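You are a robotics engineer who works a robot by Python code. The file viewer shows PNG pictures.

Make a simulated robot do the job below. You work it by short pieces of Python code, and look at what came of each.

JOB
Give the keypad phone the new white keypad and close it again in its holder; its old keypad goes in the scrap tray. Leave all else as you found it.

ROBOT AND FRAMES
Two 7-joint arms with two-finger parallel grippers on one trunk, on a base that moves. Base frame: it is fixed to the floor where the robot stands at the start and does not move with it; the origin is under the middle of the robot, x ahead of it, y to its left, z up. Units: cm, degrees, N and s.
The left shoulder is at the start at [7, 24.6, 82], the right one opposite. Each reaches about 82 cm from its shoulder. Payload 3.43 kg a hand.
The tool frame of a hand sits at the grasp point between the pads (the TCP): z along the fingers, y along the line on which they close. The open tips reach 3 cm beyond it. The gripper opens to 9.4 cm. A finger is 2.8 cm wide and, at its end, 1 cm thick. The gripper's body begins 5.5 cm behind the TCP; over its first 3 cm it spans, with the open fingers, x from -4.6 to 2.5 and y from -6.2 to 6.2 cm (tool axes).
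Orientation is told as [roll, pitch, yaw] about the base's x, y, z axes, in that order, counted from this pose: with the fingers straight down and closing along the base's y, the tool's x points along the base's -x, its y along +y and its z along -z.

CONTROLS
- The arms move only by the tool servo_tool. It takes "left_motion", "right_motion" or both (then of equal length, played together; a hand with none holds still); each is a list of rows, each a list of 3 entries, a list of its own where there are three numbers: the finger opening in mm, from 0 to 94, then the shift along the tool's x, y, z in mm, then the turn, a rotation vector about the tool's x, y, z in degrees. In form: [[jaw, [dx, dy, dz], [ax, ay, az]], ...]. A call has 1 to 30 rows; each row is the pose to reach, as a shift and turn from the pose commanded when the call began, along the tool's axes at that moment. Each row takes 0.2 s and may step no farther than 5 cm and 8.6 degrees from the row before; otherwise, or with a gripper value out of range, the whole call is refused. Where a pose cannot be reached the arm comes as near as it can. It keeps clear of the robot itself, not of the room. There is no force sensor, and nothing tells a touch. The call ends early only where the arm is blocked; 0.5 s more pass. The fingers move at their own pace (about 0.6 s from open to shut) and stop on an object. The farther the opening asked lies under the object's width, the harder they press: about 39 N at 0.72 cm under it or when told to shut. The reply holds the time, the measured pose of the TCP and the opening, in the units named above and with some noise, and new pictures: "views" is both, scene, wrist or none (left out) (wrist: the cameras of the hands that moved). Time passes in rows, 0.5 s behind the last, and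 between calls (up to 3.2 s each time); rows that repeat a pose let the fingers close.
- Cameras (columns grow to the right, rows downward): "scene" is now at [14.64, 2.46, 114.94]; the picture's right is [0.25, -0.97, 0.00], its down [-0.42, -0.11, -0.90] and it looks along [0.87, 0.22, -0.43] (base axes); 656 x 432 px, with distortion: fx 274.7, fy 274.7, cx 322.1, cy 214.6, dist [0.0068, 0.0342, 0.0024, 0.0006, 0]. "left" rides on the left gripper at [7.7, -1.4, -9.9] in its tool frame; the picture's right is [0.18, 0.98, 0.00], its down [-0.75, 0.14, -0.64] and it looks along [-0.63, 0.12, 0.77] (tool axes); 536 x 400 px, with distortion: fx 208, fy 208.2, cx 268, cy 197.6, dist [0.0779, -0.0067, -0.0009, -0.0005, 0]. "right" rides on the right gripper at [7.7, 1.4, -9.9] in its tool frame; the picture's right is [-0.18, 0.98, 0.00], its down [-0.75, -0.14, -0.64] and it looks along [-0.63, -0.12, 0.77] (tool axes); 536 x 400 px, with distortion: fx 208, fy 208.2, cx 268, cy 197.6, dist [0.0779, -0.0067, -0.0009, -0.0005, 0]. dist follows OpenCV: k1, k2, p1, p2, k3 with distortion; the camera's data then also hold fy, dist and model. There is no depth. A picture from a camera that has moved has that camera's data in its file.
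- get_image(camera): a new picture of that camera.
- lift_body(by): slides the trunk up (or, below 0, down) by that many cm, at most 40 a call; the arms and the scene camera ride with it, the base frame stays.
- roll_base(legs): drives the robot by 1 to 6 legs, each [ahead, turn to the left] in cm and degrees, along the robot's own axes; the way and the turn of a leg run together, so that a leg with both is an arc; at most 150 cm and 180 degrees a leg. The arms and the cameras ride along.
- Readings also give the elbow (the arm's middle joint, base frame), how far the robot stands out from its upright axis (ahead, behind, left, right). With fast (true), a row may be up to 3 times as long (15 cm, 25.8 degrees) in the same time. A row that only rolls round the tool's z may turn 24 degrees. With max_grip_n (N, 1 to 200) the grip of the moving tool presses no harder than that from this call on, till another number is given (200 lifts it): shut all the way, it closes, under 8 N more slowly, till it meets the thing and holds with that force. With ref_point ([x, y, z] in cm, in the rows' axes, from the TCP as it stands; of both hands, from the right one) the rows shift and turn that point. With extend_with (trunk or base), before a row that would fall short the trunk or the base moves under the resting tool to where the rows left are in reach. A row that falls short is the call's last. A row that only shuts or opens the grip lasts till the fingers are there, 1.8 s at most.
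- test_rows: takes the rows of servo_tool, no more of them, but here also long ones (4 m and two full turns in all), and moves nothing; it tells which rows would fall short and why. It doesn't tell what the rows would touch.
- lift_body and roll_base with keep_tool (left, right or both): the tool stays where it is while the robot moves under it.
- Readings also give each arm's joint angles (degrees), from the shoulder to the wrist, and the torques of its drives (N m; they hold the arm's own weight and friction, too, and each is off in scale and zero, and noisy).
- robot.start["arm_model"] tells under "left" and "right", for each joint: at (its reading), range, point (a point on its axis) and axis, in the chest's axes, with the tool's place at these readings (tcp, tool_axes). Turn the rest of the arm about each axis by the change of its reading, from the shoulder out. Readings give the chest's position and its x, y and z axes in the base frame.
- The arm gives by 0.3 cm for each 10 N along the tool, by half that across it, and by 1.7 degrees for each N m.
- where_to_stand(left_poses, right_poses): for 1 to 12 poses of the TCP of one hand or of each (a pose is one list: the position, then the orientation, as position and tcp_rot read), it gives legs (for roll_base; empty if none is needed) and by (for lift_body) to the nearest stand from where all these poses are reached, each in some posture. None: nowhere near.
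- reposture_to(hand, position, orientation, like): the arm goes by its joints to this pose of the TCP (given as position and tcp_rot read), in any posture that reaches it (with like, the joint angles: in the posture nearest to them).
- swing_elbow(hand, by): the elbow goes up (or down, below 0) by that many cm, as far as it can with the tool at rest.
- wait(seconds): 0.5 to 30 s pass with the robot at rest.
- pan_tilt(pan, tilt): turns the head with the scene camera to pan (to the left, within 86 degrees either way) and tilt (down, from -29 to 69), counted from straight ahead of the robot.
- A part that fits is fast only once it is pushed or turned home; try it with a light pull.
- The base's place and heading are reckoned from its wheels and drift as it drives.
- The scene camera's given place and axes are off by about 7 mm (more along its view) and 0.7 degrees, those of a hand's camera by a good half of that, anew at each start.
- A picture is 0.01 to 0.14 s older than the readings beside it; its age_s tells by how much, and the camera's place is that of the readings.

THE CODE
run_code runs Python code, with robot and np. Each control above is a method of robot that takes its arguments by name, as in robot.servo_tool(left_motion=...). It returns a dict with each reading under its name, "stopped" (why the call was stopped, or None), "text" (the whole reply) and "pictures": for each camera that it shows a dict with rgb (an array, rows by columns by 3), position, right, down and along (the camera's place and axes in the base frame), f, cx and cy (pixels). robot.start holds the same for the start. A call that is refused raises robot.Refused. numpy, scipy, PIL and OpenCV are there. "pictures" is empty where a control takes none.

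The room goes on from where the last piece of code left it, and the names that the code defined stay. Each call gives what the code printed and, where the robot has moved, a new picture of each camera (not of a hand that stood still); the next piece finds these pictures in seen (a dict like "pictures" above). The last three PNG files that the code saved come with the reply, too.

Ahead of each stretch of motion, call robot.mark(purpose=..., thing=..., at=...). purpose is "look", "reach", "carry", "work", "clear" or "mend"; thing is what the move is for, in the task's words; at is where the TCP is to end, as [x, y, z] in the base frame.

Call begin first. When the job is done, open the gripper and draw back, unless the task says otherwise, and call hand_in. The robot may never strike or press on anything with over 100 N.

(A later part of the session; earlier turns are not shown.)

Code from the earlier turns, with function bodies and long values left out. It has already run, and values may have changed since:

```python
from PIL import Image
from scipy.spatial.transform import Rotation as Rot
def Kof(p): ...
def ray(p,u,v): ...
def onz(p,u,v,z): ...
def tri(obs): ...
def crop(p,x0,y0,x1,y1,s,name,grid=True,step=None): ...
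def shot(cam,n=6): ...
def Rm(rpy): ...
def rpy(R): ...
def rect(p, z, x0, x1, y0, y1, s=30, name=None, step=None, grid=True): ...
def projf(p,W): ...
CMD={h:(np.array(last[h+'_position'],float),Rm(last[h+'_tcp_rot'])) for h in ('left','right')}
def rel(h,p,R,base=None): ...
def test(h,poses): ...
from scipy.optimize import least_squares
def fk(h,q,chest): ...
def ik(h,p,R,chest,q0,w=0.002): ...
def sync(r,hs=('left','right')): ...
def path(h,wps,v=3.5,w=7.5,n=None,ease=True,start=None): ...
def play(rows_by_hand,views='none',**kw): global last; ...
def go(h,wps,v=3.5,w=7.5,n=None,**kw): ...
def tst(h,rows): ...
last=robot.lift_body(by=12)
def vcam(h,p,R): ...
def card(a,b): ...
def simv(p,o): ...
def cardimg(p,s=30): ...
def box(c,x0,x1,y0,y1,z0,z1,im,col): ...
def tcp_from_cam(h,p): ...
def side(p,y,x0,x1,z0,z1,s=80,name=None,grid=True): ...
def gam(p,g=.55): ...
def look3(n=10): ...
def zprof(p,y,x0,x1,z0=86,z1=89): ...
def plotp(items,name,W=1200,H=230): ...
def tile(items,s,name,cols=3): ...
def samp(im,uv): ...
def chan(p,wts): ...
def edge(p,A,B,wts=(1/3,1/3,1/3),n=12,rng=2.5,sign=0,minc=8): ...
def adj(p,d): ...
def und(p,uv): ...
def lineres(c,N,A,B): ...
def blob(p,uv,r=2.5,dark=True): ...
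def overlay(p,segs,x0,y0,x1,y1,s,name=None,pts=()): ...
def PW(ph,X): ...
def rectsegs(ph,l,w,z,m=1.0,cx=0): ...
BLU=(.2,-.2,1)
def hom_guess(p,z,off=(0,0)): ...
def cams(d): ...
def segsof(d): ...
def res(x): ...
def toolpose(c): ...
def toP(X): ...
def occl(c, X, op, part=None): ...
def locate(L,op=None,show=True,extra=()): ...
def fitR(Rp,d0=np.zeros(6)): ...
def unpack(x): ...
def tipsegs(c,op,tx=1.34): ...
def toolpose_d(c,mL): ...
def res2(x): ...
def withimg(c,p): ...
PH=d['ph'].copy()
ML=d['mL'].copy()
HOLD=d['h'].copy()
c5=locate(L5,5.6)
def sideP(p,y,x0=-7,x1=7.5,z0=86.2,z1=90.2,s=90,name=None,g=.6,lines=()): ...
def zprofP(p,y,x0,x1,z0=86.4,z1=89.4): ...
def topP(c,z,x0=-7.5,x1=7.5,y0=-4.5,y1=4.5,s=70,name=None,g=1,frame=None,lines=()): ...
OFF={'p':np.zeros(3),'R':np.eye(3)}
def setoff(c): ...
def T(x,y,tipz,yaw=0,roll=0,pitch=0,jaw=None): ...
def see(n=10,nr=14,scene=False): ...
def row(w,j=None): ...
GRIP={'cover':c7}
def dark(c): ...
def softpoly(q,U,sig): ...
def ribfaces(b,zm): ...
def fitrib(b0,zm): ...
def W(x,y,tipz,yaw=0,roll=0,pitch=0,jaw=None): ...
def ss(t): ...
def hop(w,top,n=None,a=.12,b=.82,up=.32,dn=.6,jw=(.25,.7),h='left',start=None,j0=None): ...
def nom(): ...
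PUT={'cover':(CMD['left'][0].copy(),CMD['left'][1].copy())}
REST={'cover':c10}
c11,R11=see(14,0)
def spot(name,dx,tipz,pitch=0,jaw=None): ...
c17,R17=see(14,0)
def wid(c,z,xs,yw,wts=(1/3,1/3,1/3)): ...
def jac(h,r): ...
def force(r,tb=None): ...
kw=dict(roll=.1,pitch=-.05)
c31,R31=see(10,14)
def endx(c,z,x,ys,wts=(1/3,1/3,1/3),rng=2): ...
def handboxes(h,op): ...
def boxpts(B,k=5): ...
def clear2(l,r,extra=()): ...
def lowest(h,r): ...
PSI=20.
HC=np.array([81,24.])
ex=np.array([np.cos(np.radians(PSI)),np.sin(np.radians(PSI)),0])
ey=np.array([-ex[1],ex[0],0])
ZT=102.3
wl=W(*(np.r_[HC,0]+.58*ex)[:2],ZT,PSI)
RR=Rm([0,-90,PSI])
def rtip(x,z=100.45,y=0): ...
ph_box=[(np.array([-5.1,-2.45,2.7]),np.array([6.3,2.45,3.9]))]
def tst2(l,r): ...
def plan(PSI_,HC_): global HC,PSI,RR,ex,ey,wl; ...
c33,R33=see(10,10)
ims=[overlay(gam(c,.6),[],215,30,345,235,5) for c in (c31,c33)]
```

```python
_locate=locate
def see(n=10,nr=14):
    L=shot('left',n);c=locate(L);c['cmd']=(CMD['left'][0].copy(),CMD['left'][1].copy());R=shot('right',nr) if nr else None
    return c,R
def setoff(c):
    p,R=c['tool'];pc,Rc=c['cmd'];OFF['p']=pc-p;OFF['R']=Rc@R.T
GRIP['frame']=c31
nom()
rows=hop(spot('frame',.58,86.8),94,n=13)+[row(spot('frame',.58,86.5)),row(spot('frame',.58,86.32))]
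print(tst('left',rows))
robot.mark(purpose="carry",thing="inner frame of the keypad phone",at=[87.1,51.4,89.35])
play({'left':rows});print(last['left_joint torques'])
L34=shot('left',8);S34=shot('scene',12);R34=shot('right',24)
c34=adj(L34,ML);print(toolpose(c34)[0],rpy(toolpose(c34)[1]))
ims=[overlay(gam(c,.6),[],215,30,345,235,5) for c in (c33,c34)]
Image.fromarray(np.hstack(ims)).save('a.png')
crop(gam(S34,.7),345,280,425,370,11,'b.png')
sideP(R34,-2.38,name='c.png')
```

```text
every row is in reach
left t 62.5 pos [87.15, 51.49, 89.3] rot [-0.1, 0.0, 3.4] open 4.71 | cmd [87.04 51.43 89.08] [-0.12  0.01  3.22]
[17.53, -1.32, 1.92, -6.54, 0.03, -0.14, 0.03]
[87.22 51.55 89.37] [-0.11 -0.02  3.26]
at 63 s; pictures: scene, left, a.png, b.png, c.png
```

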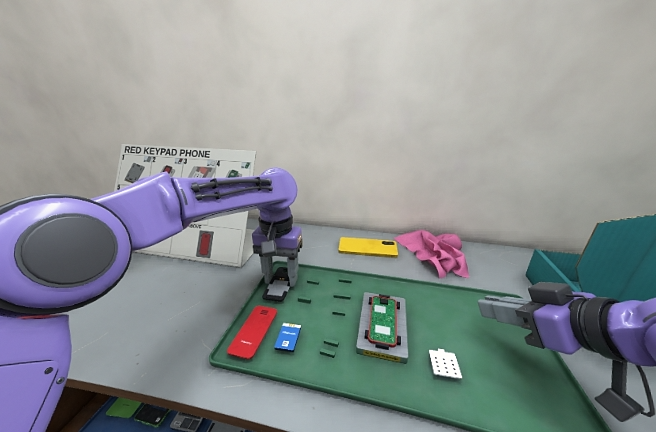

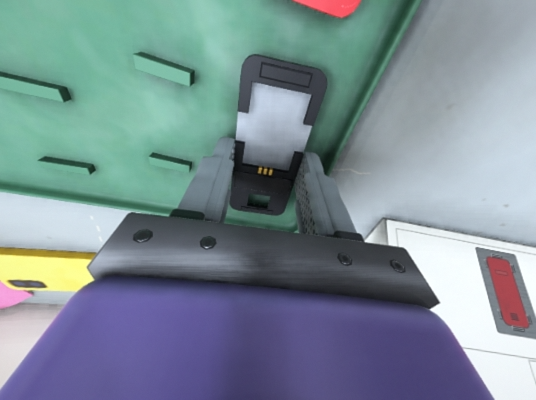

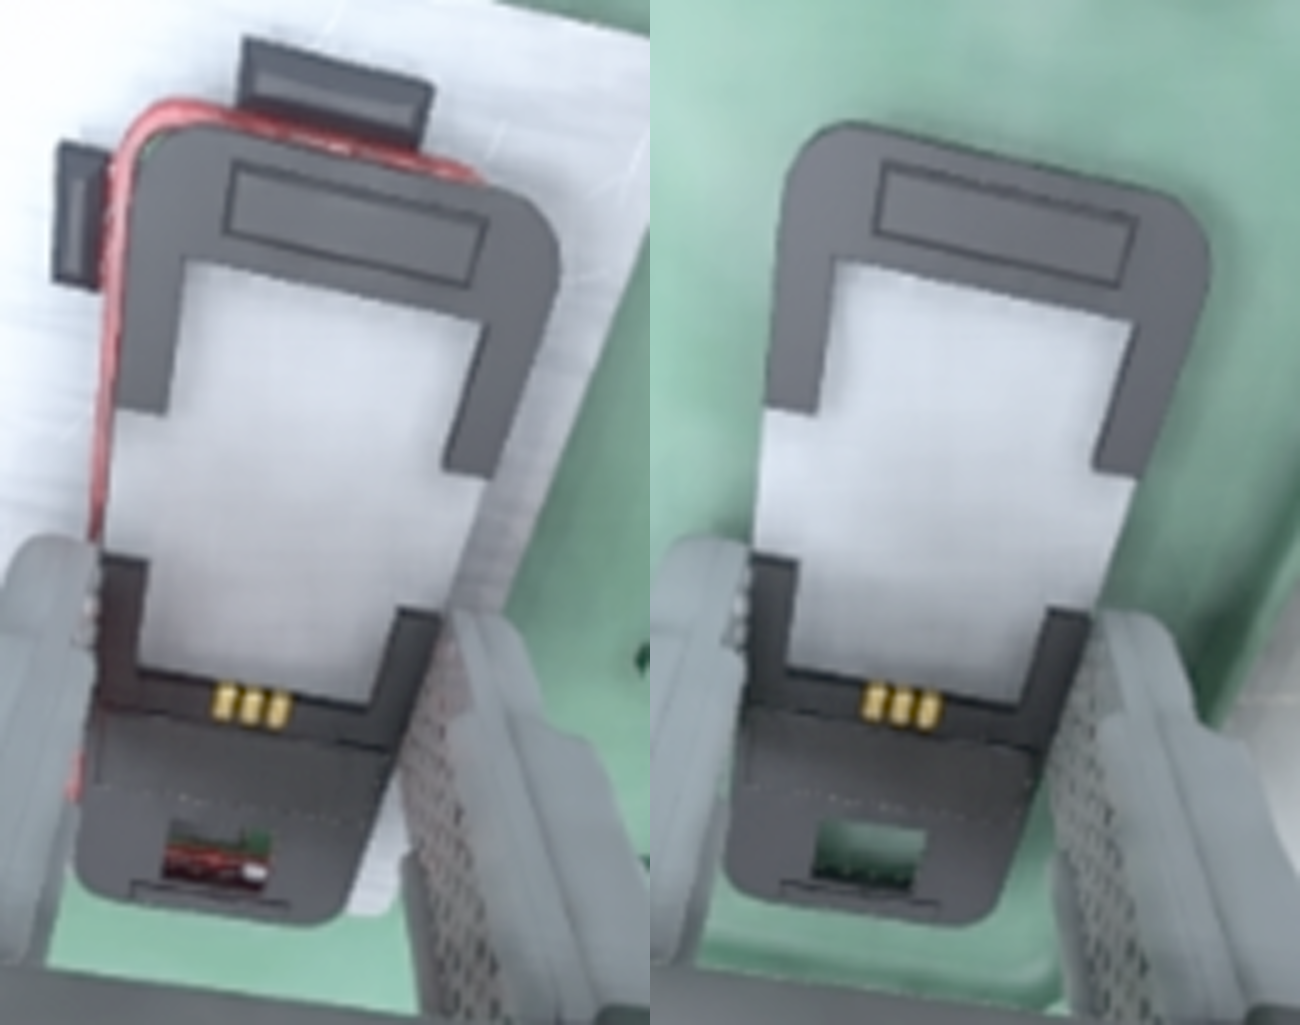

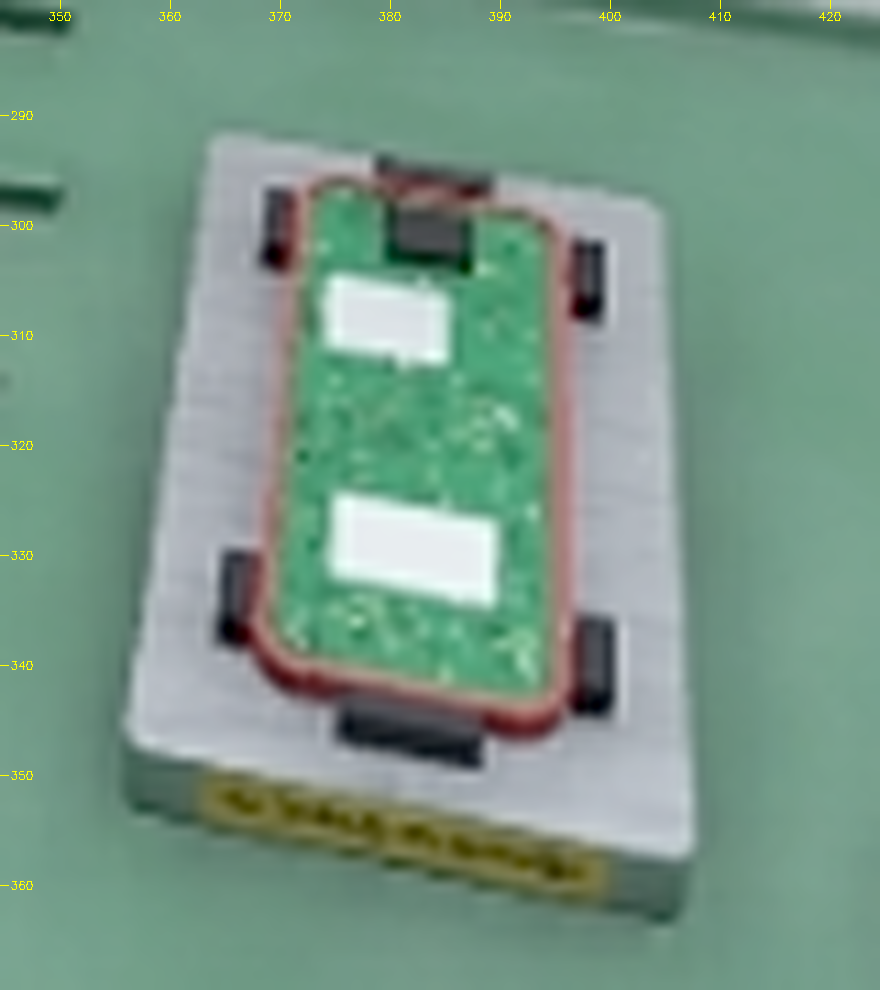

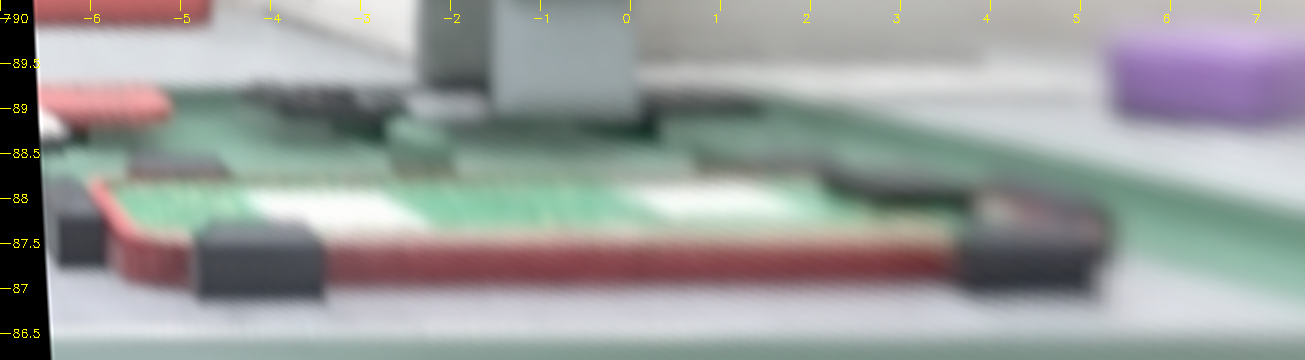

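```python
robot.mark(purpose="clear",thing="inner frame of the keypad phone",at=[87.1,51.4,89.35])
p_,R_=CMD['left'];PUT['frame']=(p_+[0,0,.05],R_.copy())
play({'left':[(p_+[0,0,.05],R_,55)]})
L35=shot('left',10);c35=adj(L35,ML);REST['frame']=c35;print(toolpose(c35)[0])
robot.mark(purpose="reach",thing="circuit board of the keypad phone",at=[80.5,28.35,92])
play({'left':hop(T(0,.02,89.3,jaw=58),93.8,n=12,dn=.62)})
c36,R36=see(20,0)
ims=[overlay(gam(c,.6),[],215,30,345,235,5) for c in (c34,c35)]
Image.fromarray(np.hstack(ims)).save('a.png')
topP(c36,87.65,name='b.png',g=.75,s=95,x0=-6.8,x1=6.5,y0=-3.6,y1=3.6)
crop(gam(c36,.75),225,45,330,215,8,'c.png')
```

```text
left t 63.2 pos [87.1, 51.34, 89.38] rot [0.0, -0.1, 3.4] open 5.55 | cmd [87.04 51.43 89.13] [-0.12  0.01  3.22]
[87.28 51.35 89.31]
left t 66.1 pos [80.64, 28.38, 92.09] rot [0.0, -0.2, 1.0] open 5.72 | cmd [80.42 28.41 92.06] [-0.12  0.    0.87]
located: tcp(phone frame) [0.011, 0.104, 92.326] tipz 89.326 tip xy [0.013, 0.102] rpy [-0.04 -0.03  0.88] | n 36 med 0.04 corr [-0.06 -0.08 -0.07  0.02 -0.07  0.02]
at 66 s; pictures: scene, left, a.png, b.png, c.png
```

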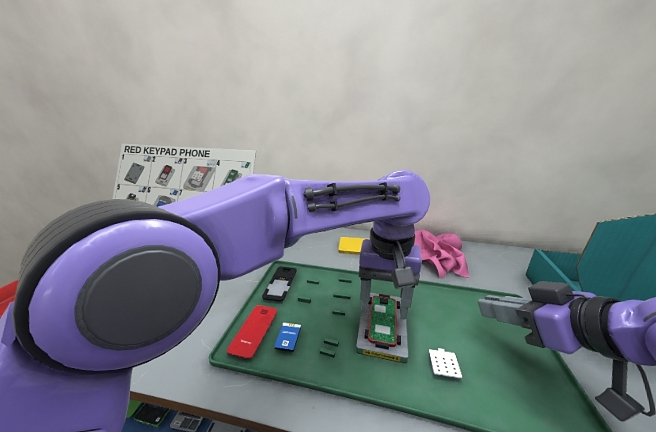

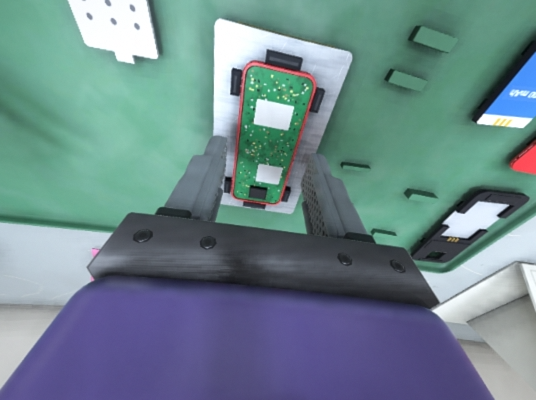

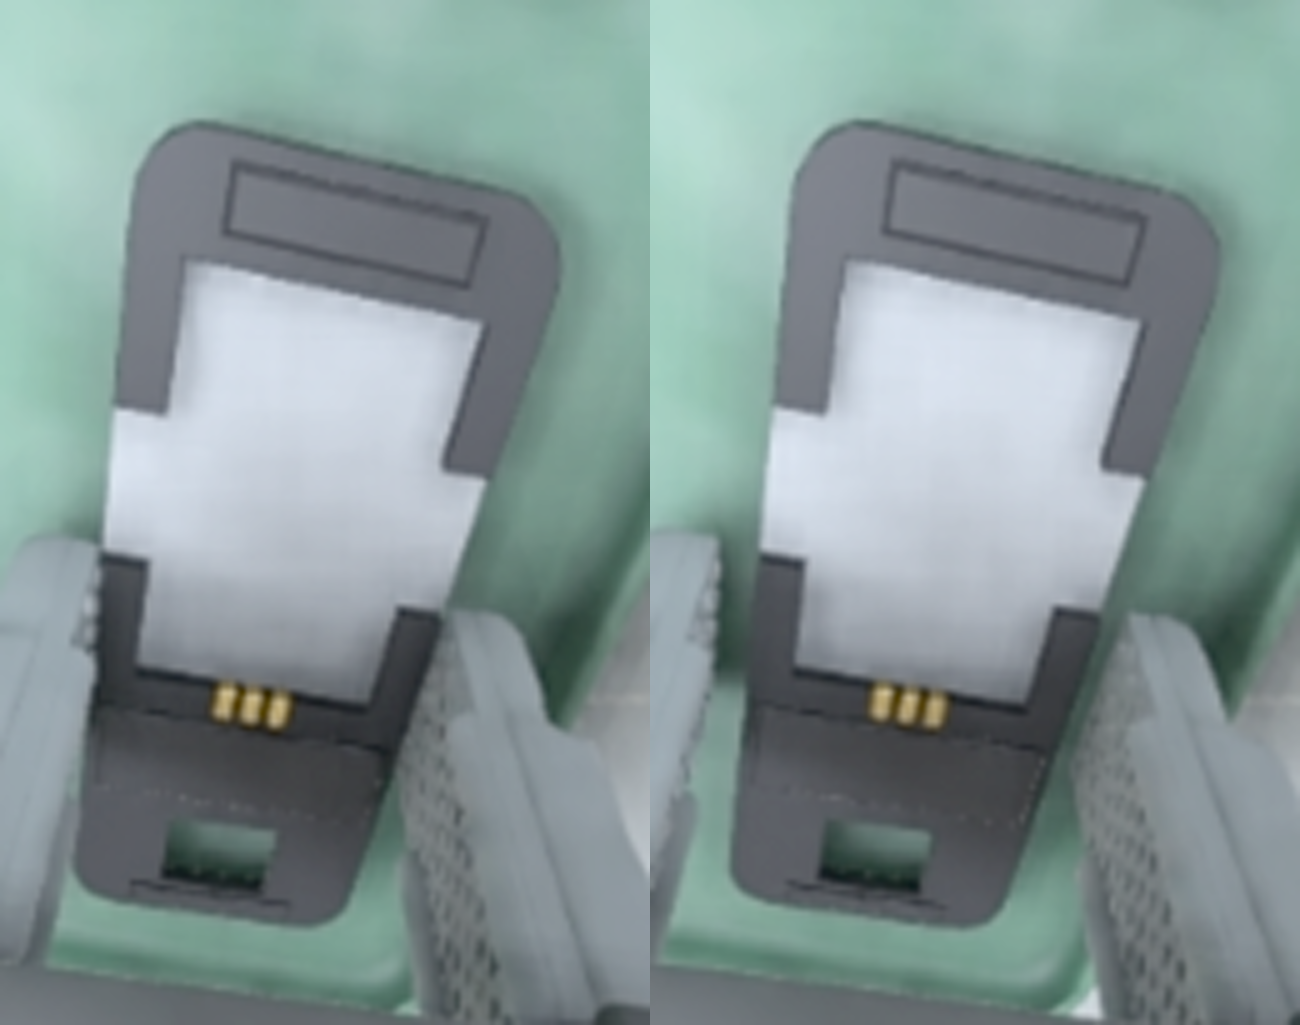

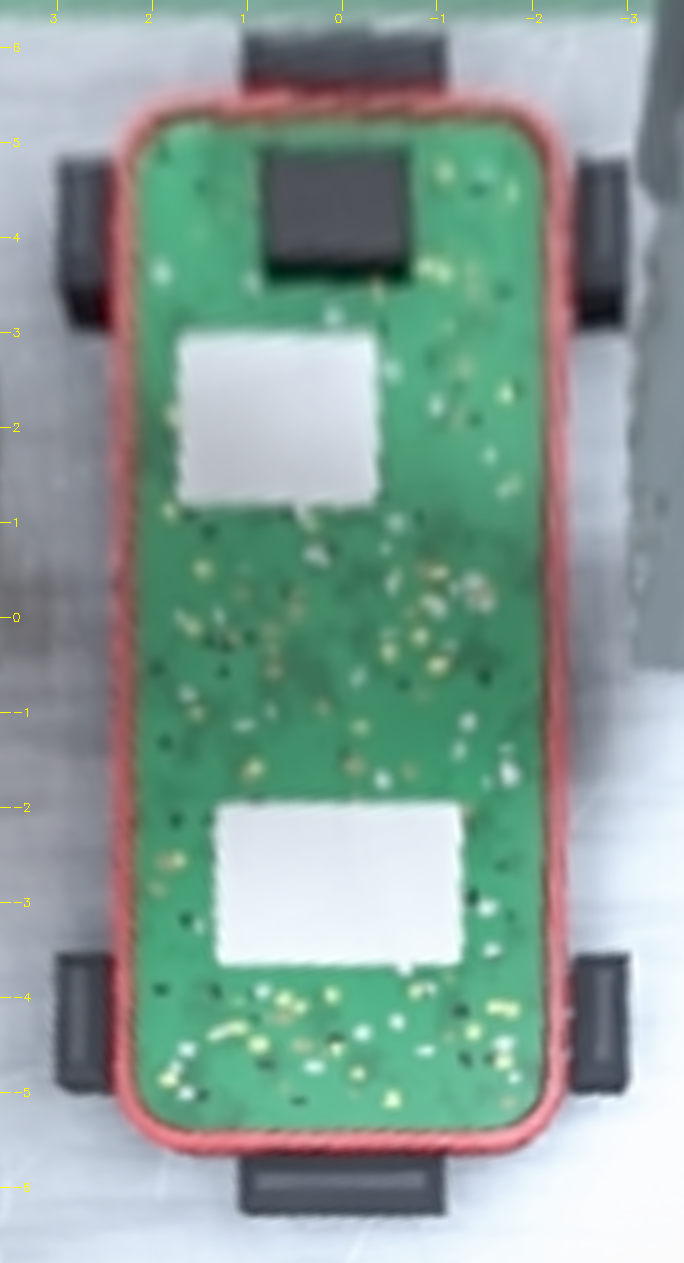

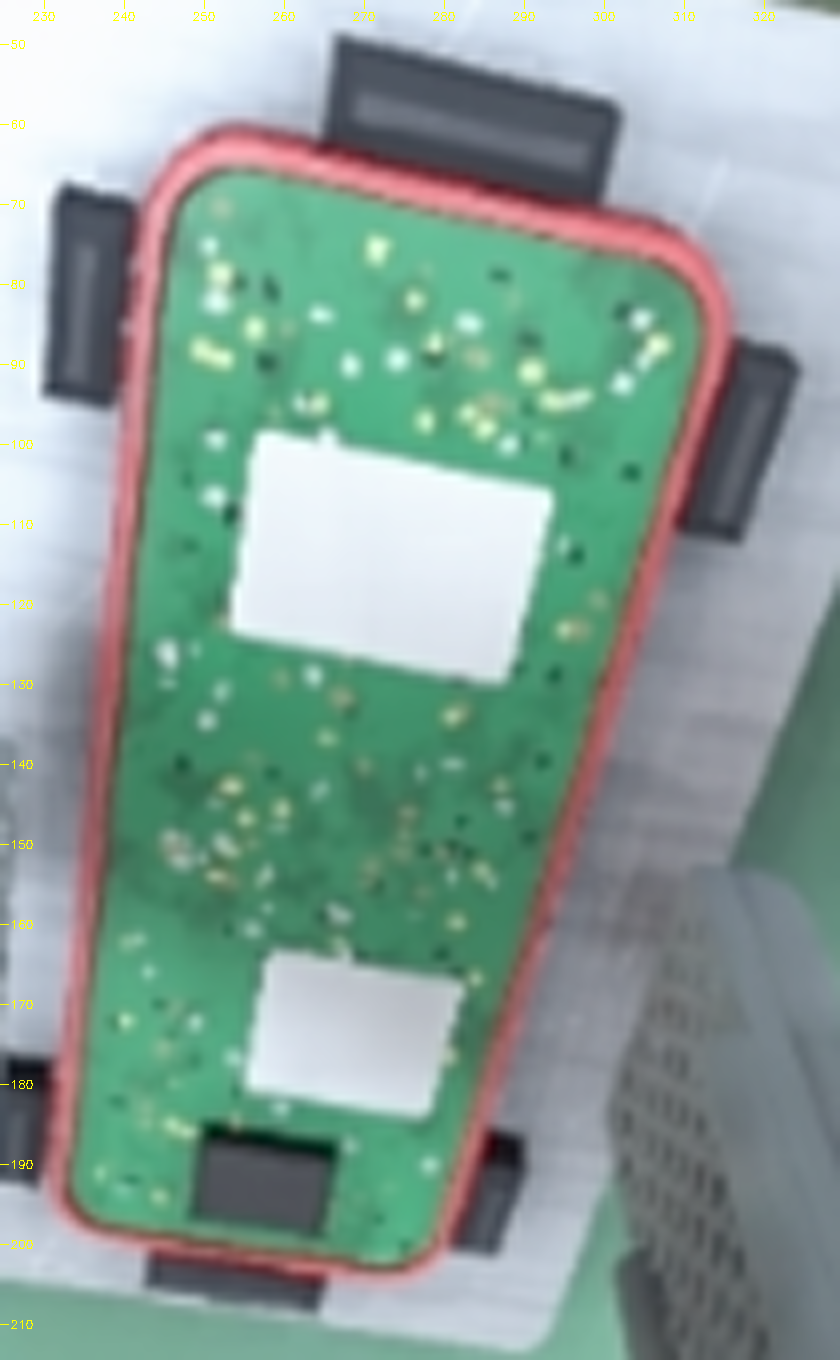

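```python
def locate(L,op=None,show=True,extra=()):
    op=op or last['left_opening'];c0=adj(L,ML);c=c0;l,w,z=HOLD
    sg=[]
    for a in np.arange(-l+.7,l-1.4,1.0): sg+=[PW(PH,[[a,-w,z],[a+1,-w,z]]),PW(PH,[[a,w,z],[a+1,w,z]])]
    for a in np.arange(-w+.7,w-1.4,1.0): sg+=[PW(PH,[[-l,a,z],[-l,a+1,z]])]
    for a in (2.9,3.3): sg+=[PW(PH,[[l,a,z],[l,a+.4,z]]),PW(PH,[[l,-a-.4,z],[l,-a,z]])]
    if toP(c0['position'])[0]>-6.2:
        for a in (1.4,1.9,2.4): sg+=[PW(PH,[[l,a,z],[l,a+.5,z]]),PW(PH,[[l,-a-.5,z],[l,-a,z]])]
    sg=[s for s in sg if not occl(c,s[0],op) and not occl(c,s[1],op)]+list(extra)
    dd=np.zeros(6)
    for rng in (3.5,1.5):
        E=[(und(L,e),s) for s in sg for e in [edge(c,*s,BLU,n=2,rng=rng)] if len(e)]
        f=lambda q:np.concatenate([q/np.array([.08]*3+[.12]*3)]+[lineres(adj(c0,q),N,*s)/.3 for N,s in E])
        so=least_squares(f,dd,loss='cauchy');dd=so.x;c=adj(c0,dd)
    p,R=toolpose(c);rr=so.fun[6:]*.3;sd=np.sqrt(np.diag(np.linalg.inv(so.jac.T@so.jac)))
    if show: print('located: tip',toP(p+R@[0,0,3]).round(3).tolist(),'rpy',rpy(R),'| n',len(rr),'med',np.median(np.abs(rr)).round(2),'corr',dd,'sd',sd[:3])
    c['tool']=(p,R);c['op']=op;return c
BOARD0=c36
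plotp([('y=-0.75 '+str(xx),*zprofP(R34,-.75,*xx)) for xx in [(3.7,4.1)]]+[('y=-2.38 '+str(xx),*zprofP(R34,-2.38,*xx)) for xx in [(-1.5,-.5),(-3.2,-2.9)]],'a.png')
sideP(R34,-.75,x0=-1,x1=7,z0=87,z1=89,s=150,name='b.png',g=.5)
setoff(c36)
robot.mark(purpose="reach",thing="circuit board of the keypad phone",at=[84.4,28.4,90.8])
play({'left':[row(T(x,.01,z),j) for x,z,j in ((.8,89.3,48),(2.2,89.2,36),(3.4,88.9,26),(3.9,88.45,25),(3.9,88.05,25),(3.9,87.82,25))]})
c37,R37=see(14,14)
topP(c37,87.88,name='c.png',g=.75,s=95,x0=-5,x1=7.5,y0=-4.5,y1=4.5)
```

```text
left t 67.7 pos [84.31, 28.36, 90.73] rot [0.1, 0.3, 0.6] open 2.75 | cmd [84.31 28.36 90.55] [-0.08  0.03  0.64]
located: tip [3.832, -0.043, 87.851] rpy [0.08 0.28 0.5 ] | n 31 med 0.06 corr [ 0.03  0.01 -0.01 -0.02  0.06 -0.04] sd [0.04 0.06 0.05]
at 68 s; pictures: scene, left, a.png, b.png, c.png
```

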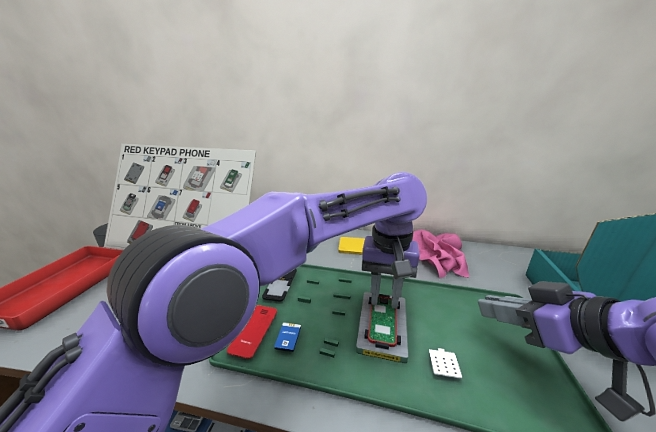

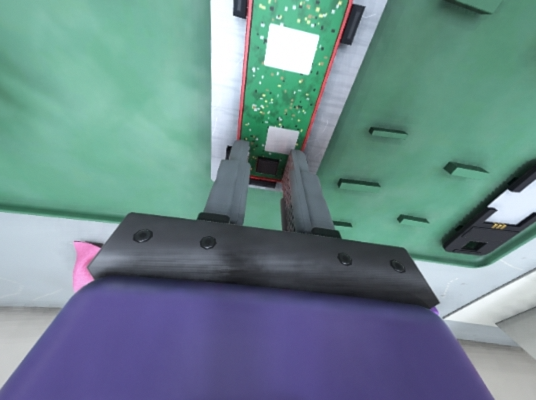

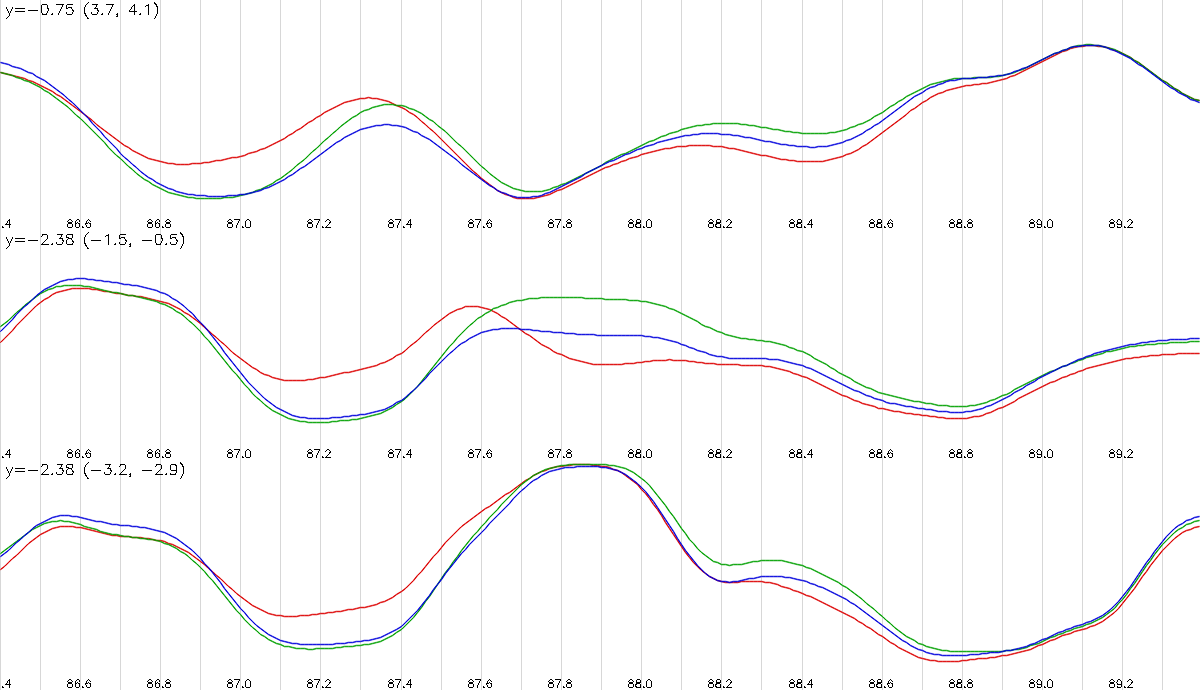

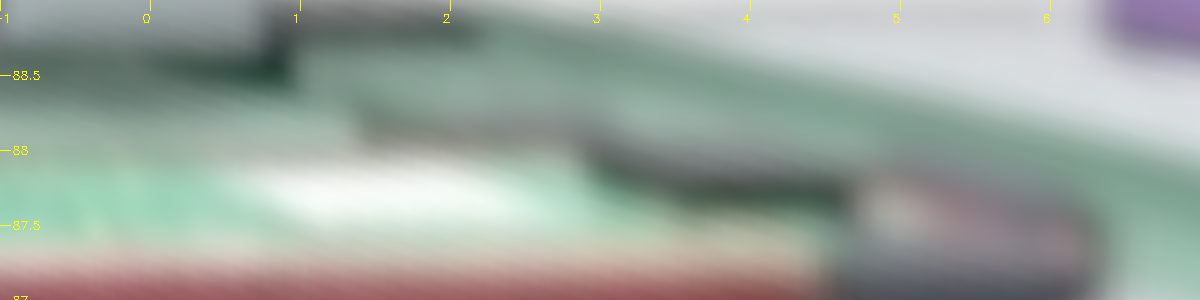

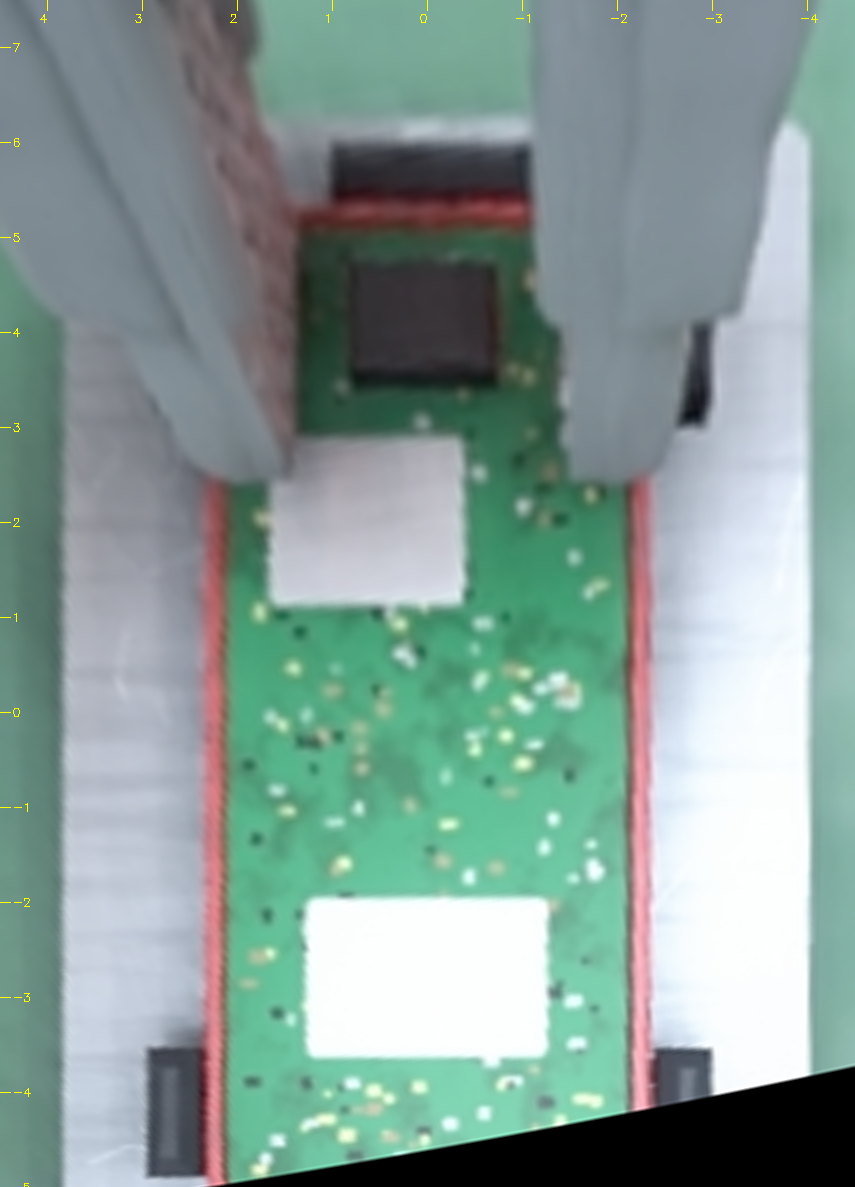

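```python
setoff(c37)
play({'left':[row(T(3.85,.01,87.84),20),row(T(3.85,.01,87.66),20),row(T(3.85,.01,87.66),0)]},max_grip_n=14)
print(last['left_joint torques'],force(last))
c38,R38=see(14,14);GRIP['board']=c38
topP(c38,87.55,name='c.png',g=.75,s=95,x0=-5,x1=7.5,y0=-4.5,y1=4.5)
sideP(R38,-1.7,name='a.png',lines=(87.55,))
```

```text
left t 69.4 pos [84.43, 28.51, 90.52] rot [-0.4, -0.4, 0.6] open 1.55 | cmd [84.31 28.42 90.36] [-0.17 -0.25  0.79]
[17.65, 5.27, 1.31, -8.29, -0.05, 0.02, 0.05] [-0.55 -0.45  0.89]
located: tip [4.056, 0.015, 87.636] rpy [-0.28 -0.43  0.47] | n 35 med 0.04 corr [-0.11  0.01 -0.03 -0.02 -0.   -0.04] sd [0.04 0.07 0.06]
at 69 s; pictures: scene, left, c.png, a.png
```

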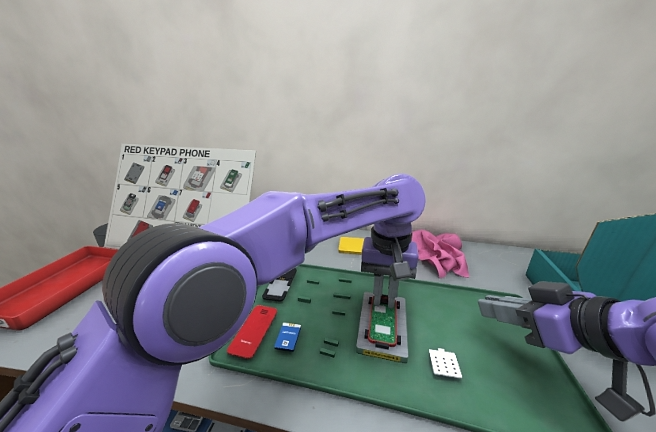

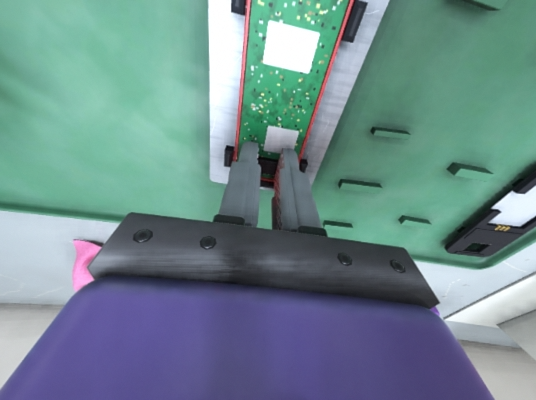

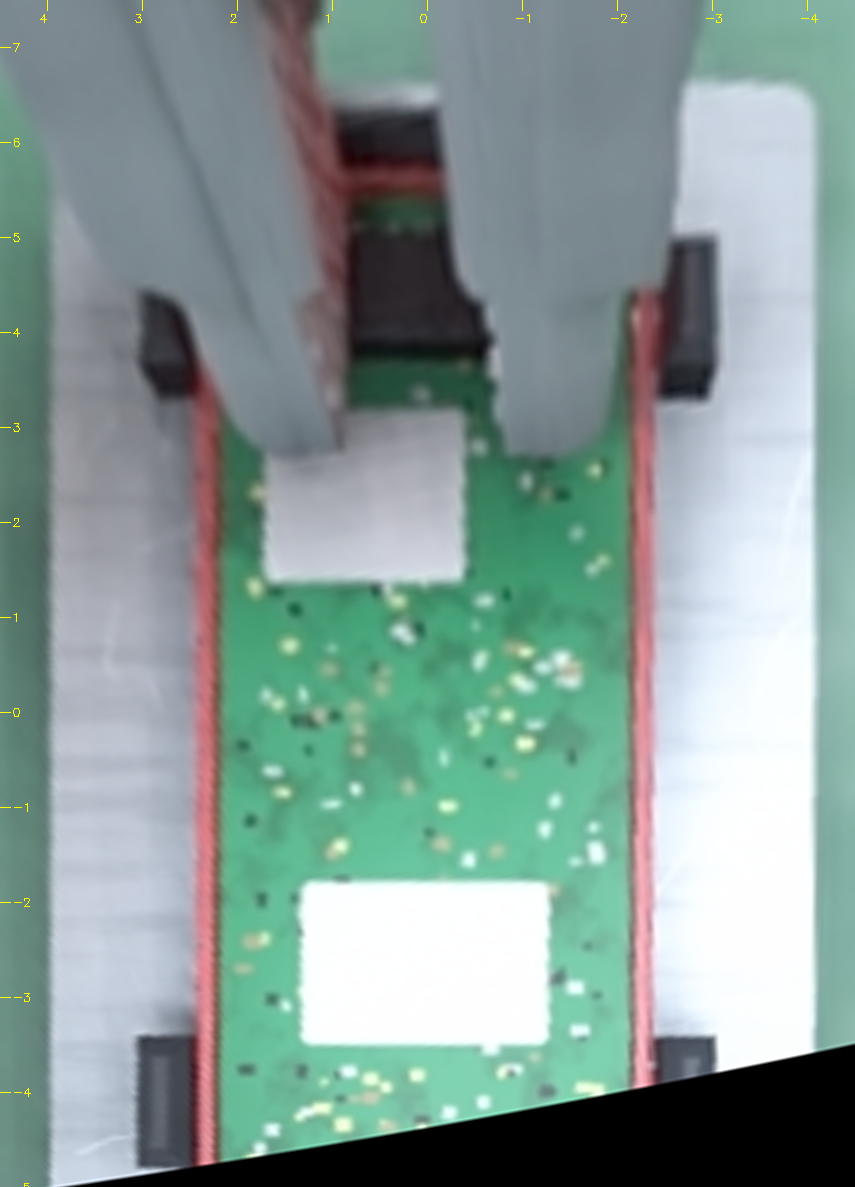

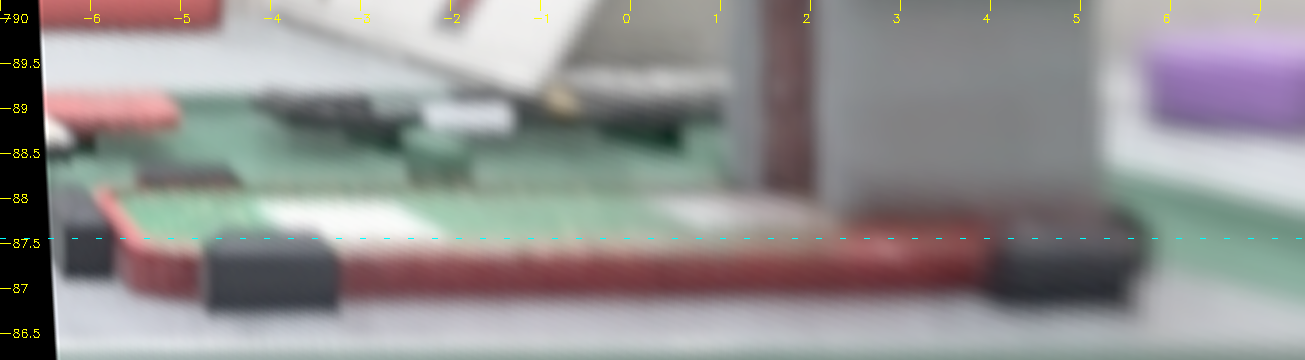

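```python
for n,c in (('c36',c36),('c17',c17),('c5',c5),('c11',c11),('c37',c37),('c38',c38)):
    print(n,[endx(c,87.45,-3.55,ys,rng=3) for ys in((2.6,2.92),(-2.92,-2.6))],[endx(c,HOLD[2],3.55,ys,rng=3) for ys in((2.65,2.95),(-2.95,-2.65))],endx(c,HOLD[2],-6.35,(-.8,.8),rng=3),endx(c,HOLD[2],7.0,(-3.7,-3),BLU))
robot.mark(purpose="work",thing="circuit board of the keypad phone",at=[84.4,28.4,91.3])
play({'left':[row(T(3.85,.01,z)) for z in (87.85,88.1,88.35)]})
print(last['left_joint torques'],force(last))
c39,R39=see(10,14)
sideP(R39,-2.2,name='a.png',lines=(87.55,))
ims=[overlay(gam(c,.75),[],205,0,375,200,4) for c in (c38,c39)]
Image.fromarray(np.hstack(ims)).save('b.png')
```

```text
c36 [-3.471, -3.479] [3.53, 3.55] -6.237 7.015
c17 [-3.475, -3.485] [3.531, 3.537] -6.239 6.999
c5 [-3.469, -3.489] [3.58, 3.51] -6.238 6.985
c11 [-3.468, -3.463] [3.565, nan] -6.236 nan
c37 [-3.517, -3.522] [nan, 3.505] nan nan
c38 [-3.428, -3.435] [3.646, 3.631] nan 7.133
left t 70.4 pos [84.41, 28.47, 91.29] rot [-0.4, -0.4, 0.6] open 1.55 | cmd [84.31 28.42 91.05] [-0.17 -0.25  0.79]
[18.53, 6.4, 1.23, -8.44, 0.03, -0.13, 0.11] [-1.59 -0.04  2.55]
located: tip [3.893, 0.07, 88.291] rpy [-0.27 -0.37  0.52] | n 35 med 0.03 corr [-0.09 -0.16  0.03  0.01 -0.07  0.02] sd [0.05 0.12 0.1 ]
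at 70 s; pictures: scene, left, a.png, b.png
```

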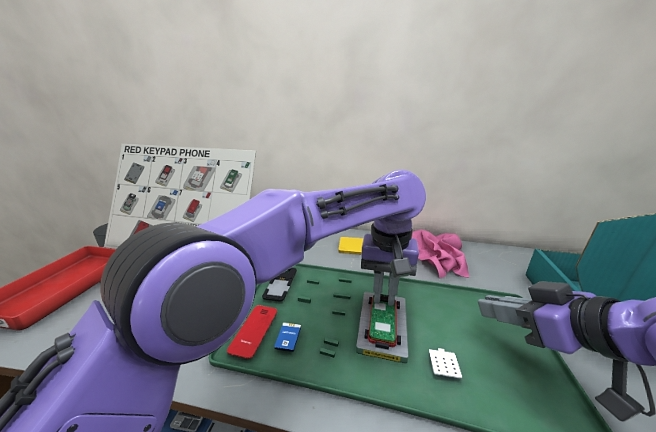

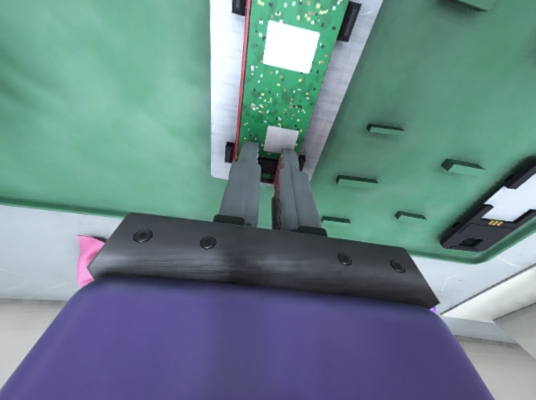

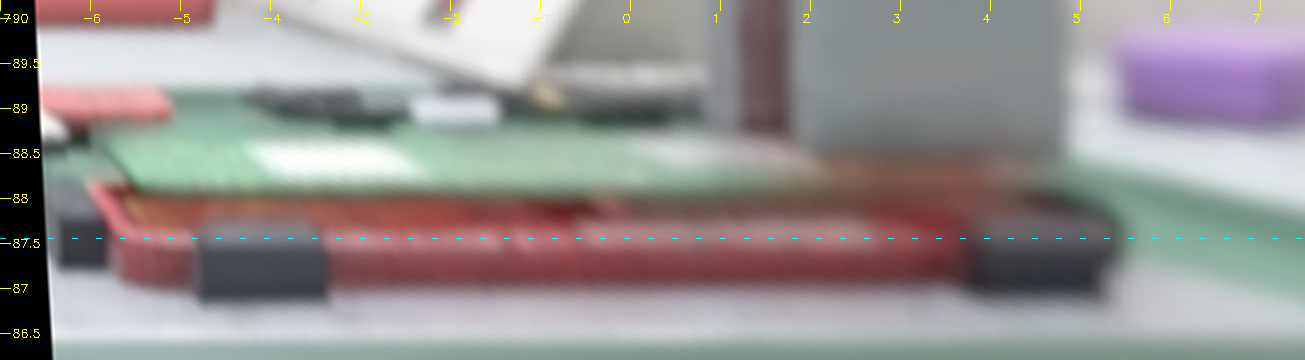

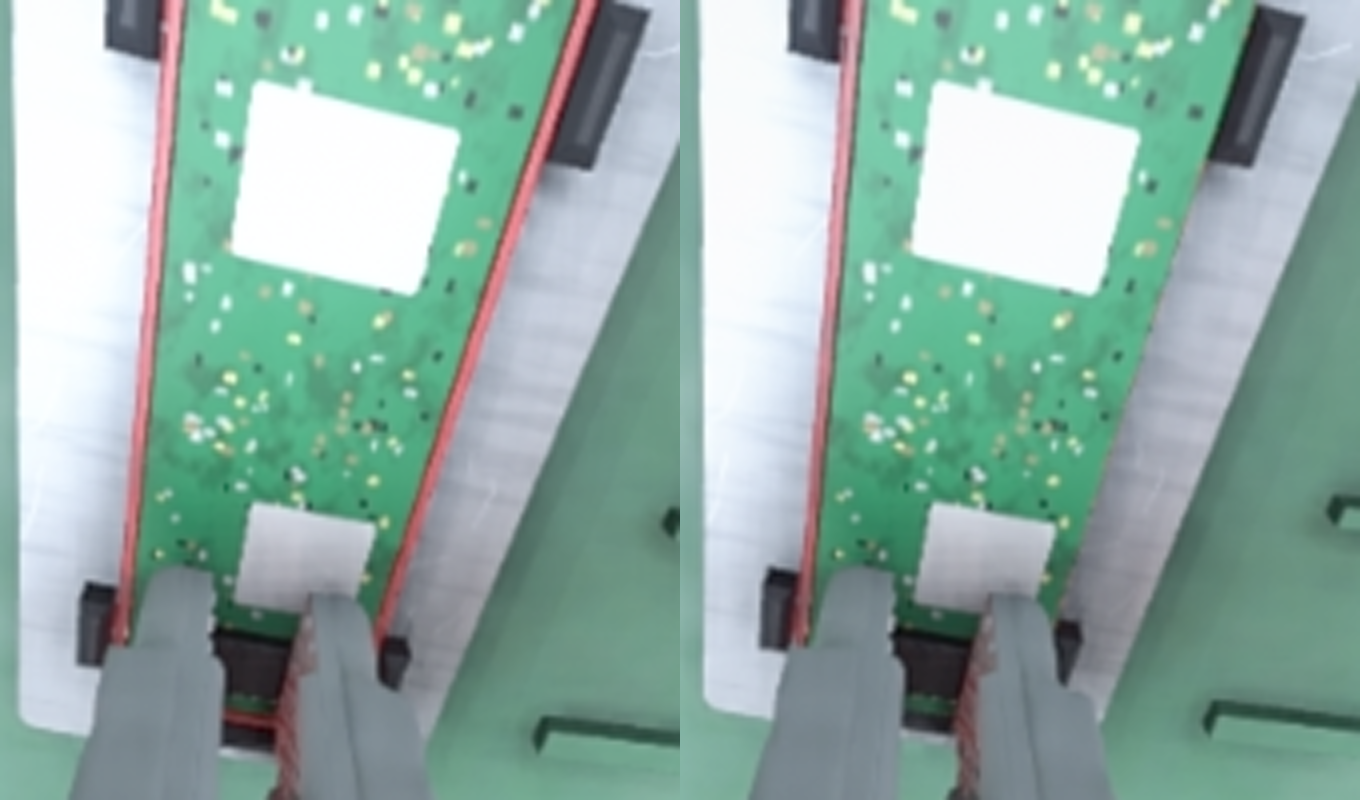

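```python
def locate(L,op=None,show=True,extra=()):
    op=op or last['left_opening'];c0=adj(L,ML);c=c0;l,w,z=HOLD
    sg=[]
    for a in np.arange(-l+.7,l-1.4,1.0): sg+=[PW(PH,[[a,-w,z],[a+1,-w,z]]),PW(PH,[[a,w,z],[a+1,w,z]])]
    for a in np.arange(-w+.7,w-1.4,1.0): sg+=[PW(PH,[[-l,a,z],[-l,a+1,z]])]
    for a in (2.9,3.3): sg+=[PW(PH,[[l,a,z],[l,a+.4,z]]),PW(PH,[[l,-a-.4,z],[l,-a,z]])]
    for s_ in (1,-1): sg+=[PW(PH,[[-3.475,s_*2.62,87.45],[-3.475,s_*2.92,87.45]]),PW(PH,[[3.535,s_*2.68,z],[3.535,s_*2.95,z]])]
    sg=[s for s in sg if not occl(c,s[0],op) and not occl(c,s[1],op)]+list(extra)
    dd=np.zeros(6)
    for rng in (3.5,1.5):
        E=[(und(L,e),s) for s in sg for e in [edge(c,*s,BLU,n=2,rng=rng)] if len(e)]
        f=lambda q:np.concatenate([q/np.array([.08]*3+[.12]*3)]+[lineres(adj(c0,q),N,*s)/.3 for N,s in E])
        dd=least_squares(f,dd,loss='soft_l1').x
        so=least_squares(f,dd,loss='cauchy');dd=so.x;c=adj(c0,dd)
    p,R=toolpose(c);rr=so.fun[6:]*.3
    if show: print('located: tip',toP(p+R@[0,0,3]).round(3).tolist(),'rpy',rpy(R),'| n',len(rr),'med',np.median(np.abs(rr)).round(2),'corr',dd)
    c['tool']=(p,R);c['op']=op;return c
def reloc(c):
    L={k:v for k,v in c.items() if k!='tool'};A=np.stack([c[k] for k in ('right','down','along')],1)@Rot.from_rotvec(np.radians(ML[3:])).as_matrix().T
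    L['right'],L['down'],L['along']=A.T;L['position']=c['position']-A@ML[:3]
    return locate(L,c['op'])
c37=reloc(c37);c38=reloc(c38);c39=reloc(c39);GRIP['board']=c38
nom();BDX=3.95
rows=hop(spot('board',BDX,87.1),94,n=11)+[row(spot('board',BDX,86.8)),row(spot('board',BDX,86.62))]
print(tst('left',rows))
robot.mark(purpose="carry",thing="circuit board of the keypad phone",at=[90.3,44.7,89.65])
play({'left':rows});print(last['left_joint torques'])
L40=shot('left',8);S40=shot('scene',12);R40=shot('right',24)
c40=adj(L40,ML);print(toolpose(c40)[0],rpy(toolpose(c40)[1]))
ims=[overlay(gam(c,.75),[],205,0,375,200,4) for c in (c39,c40)]
Image.fromarray(np.hstack(ims)).save('a.png')
crop(gam(S40,.7),345,280,425,370,11,'b.png')
sideP(R40,-2.38,name='c.png')
```

```text
located: tip [3.875, -0.04, 87.853] rpy [0.08 0.26 0.53] | n 35 med 0.05 corr [-0.01  0.03  0.03 -0.02  0.02 -0.03]
located: tip [3.982, 0.016, 87.633] rpy [-0.26 -0.4   0.49] | n 41 med 0.04 corr [ 0.01 -0.05 -0.04  0.03  0.03  0.  ]
located: tip [3.941, 0.069, 88.287] rpy [-0.25 -0.37  0.5 ] | n 41 med 0.03 corr [-0.01  0.03  0.03 -0.01  0.    0.02]
every row is in reach
left t 73.3 pos [90.43, 44.85, 89.64] rot [-0.1, 0.1, -0.4] open 1.55 | cmd [90.21 44.72 89.38] [-0.12 -0.   -0.58]
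[19.69, 1.35, 1.5, -7.17, -0.07, 0.04, 0.0]
[90.36 44.82 89.83] [-0.15  0.16 -0.37]
at 73 s; pictures: scene, left, a.png, b.png, c.png
```

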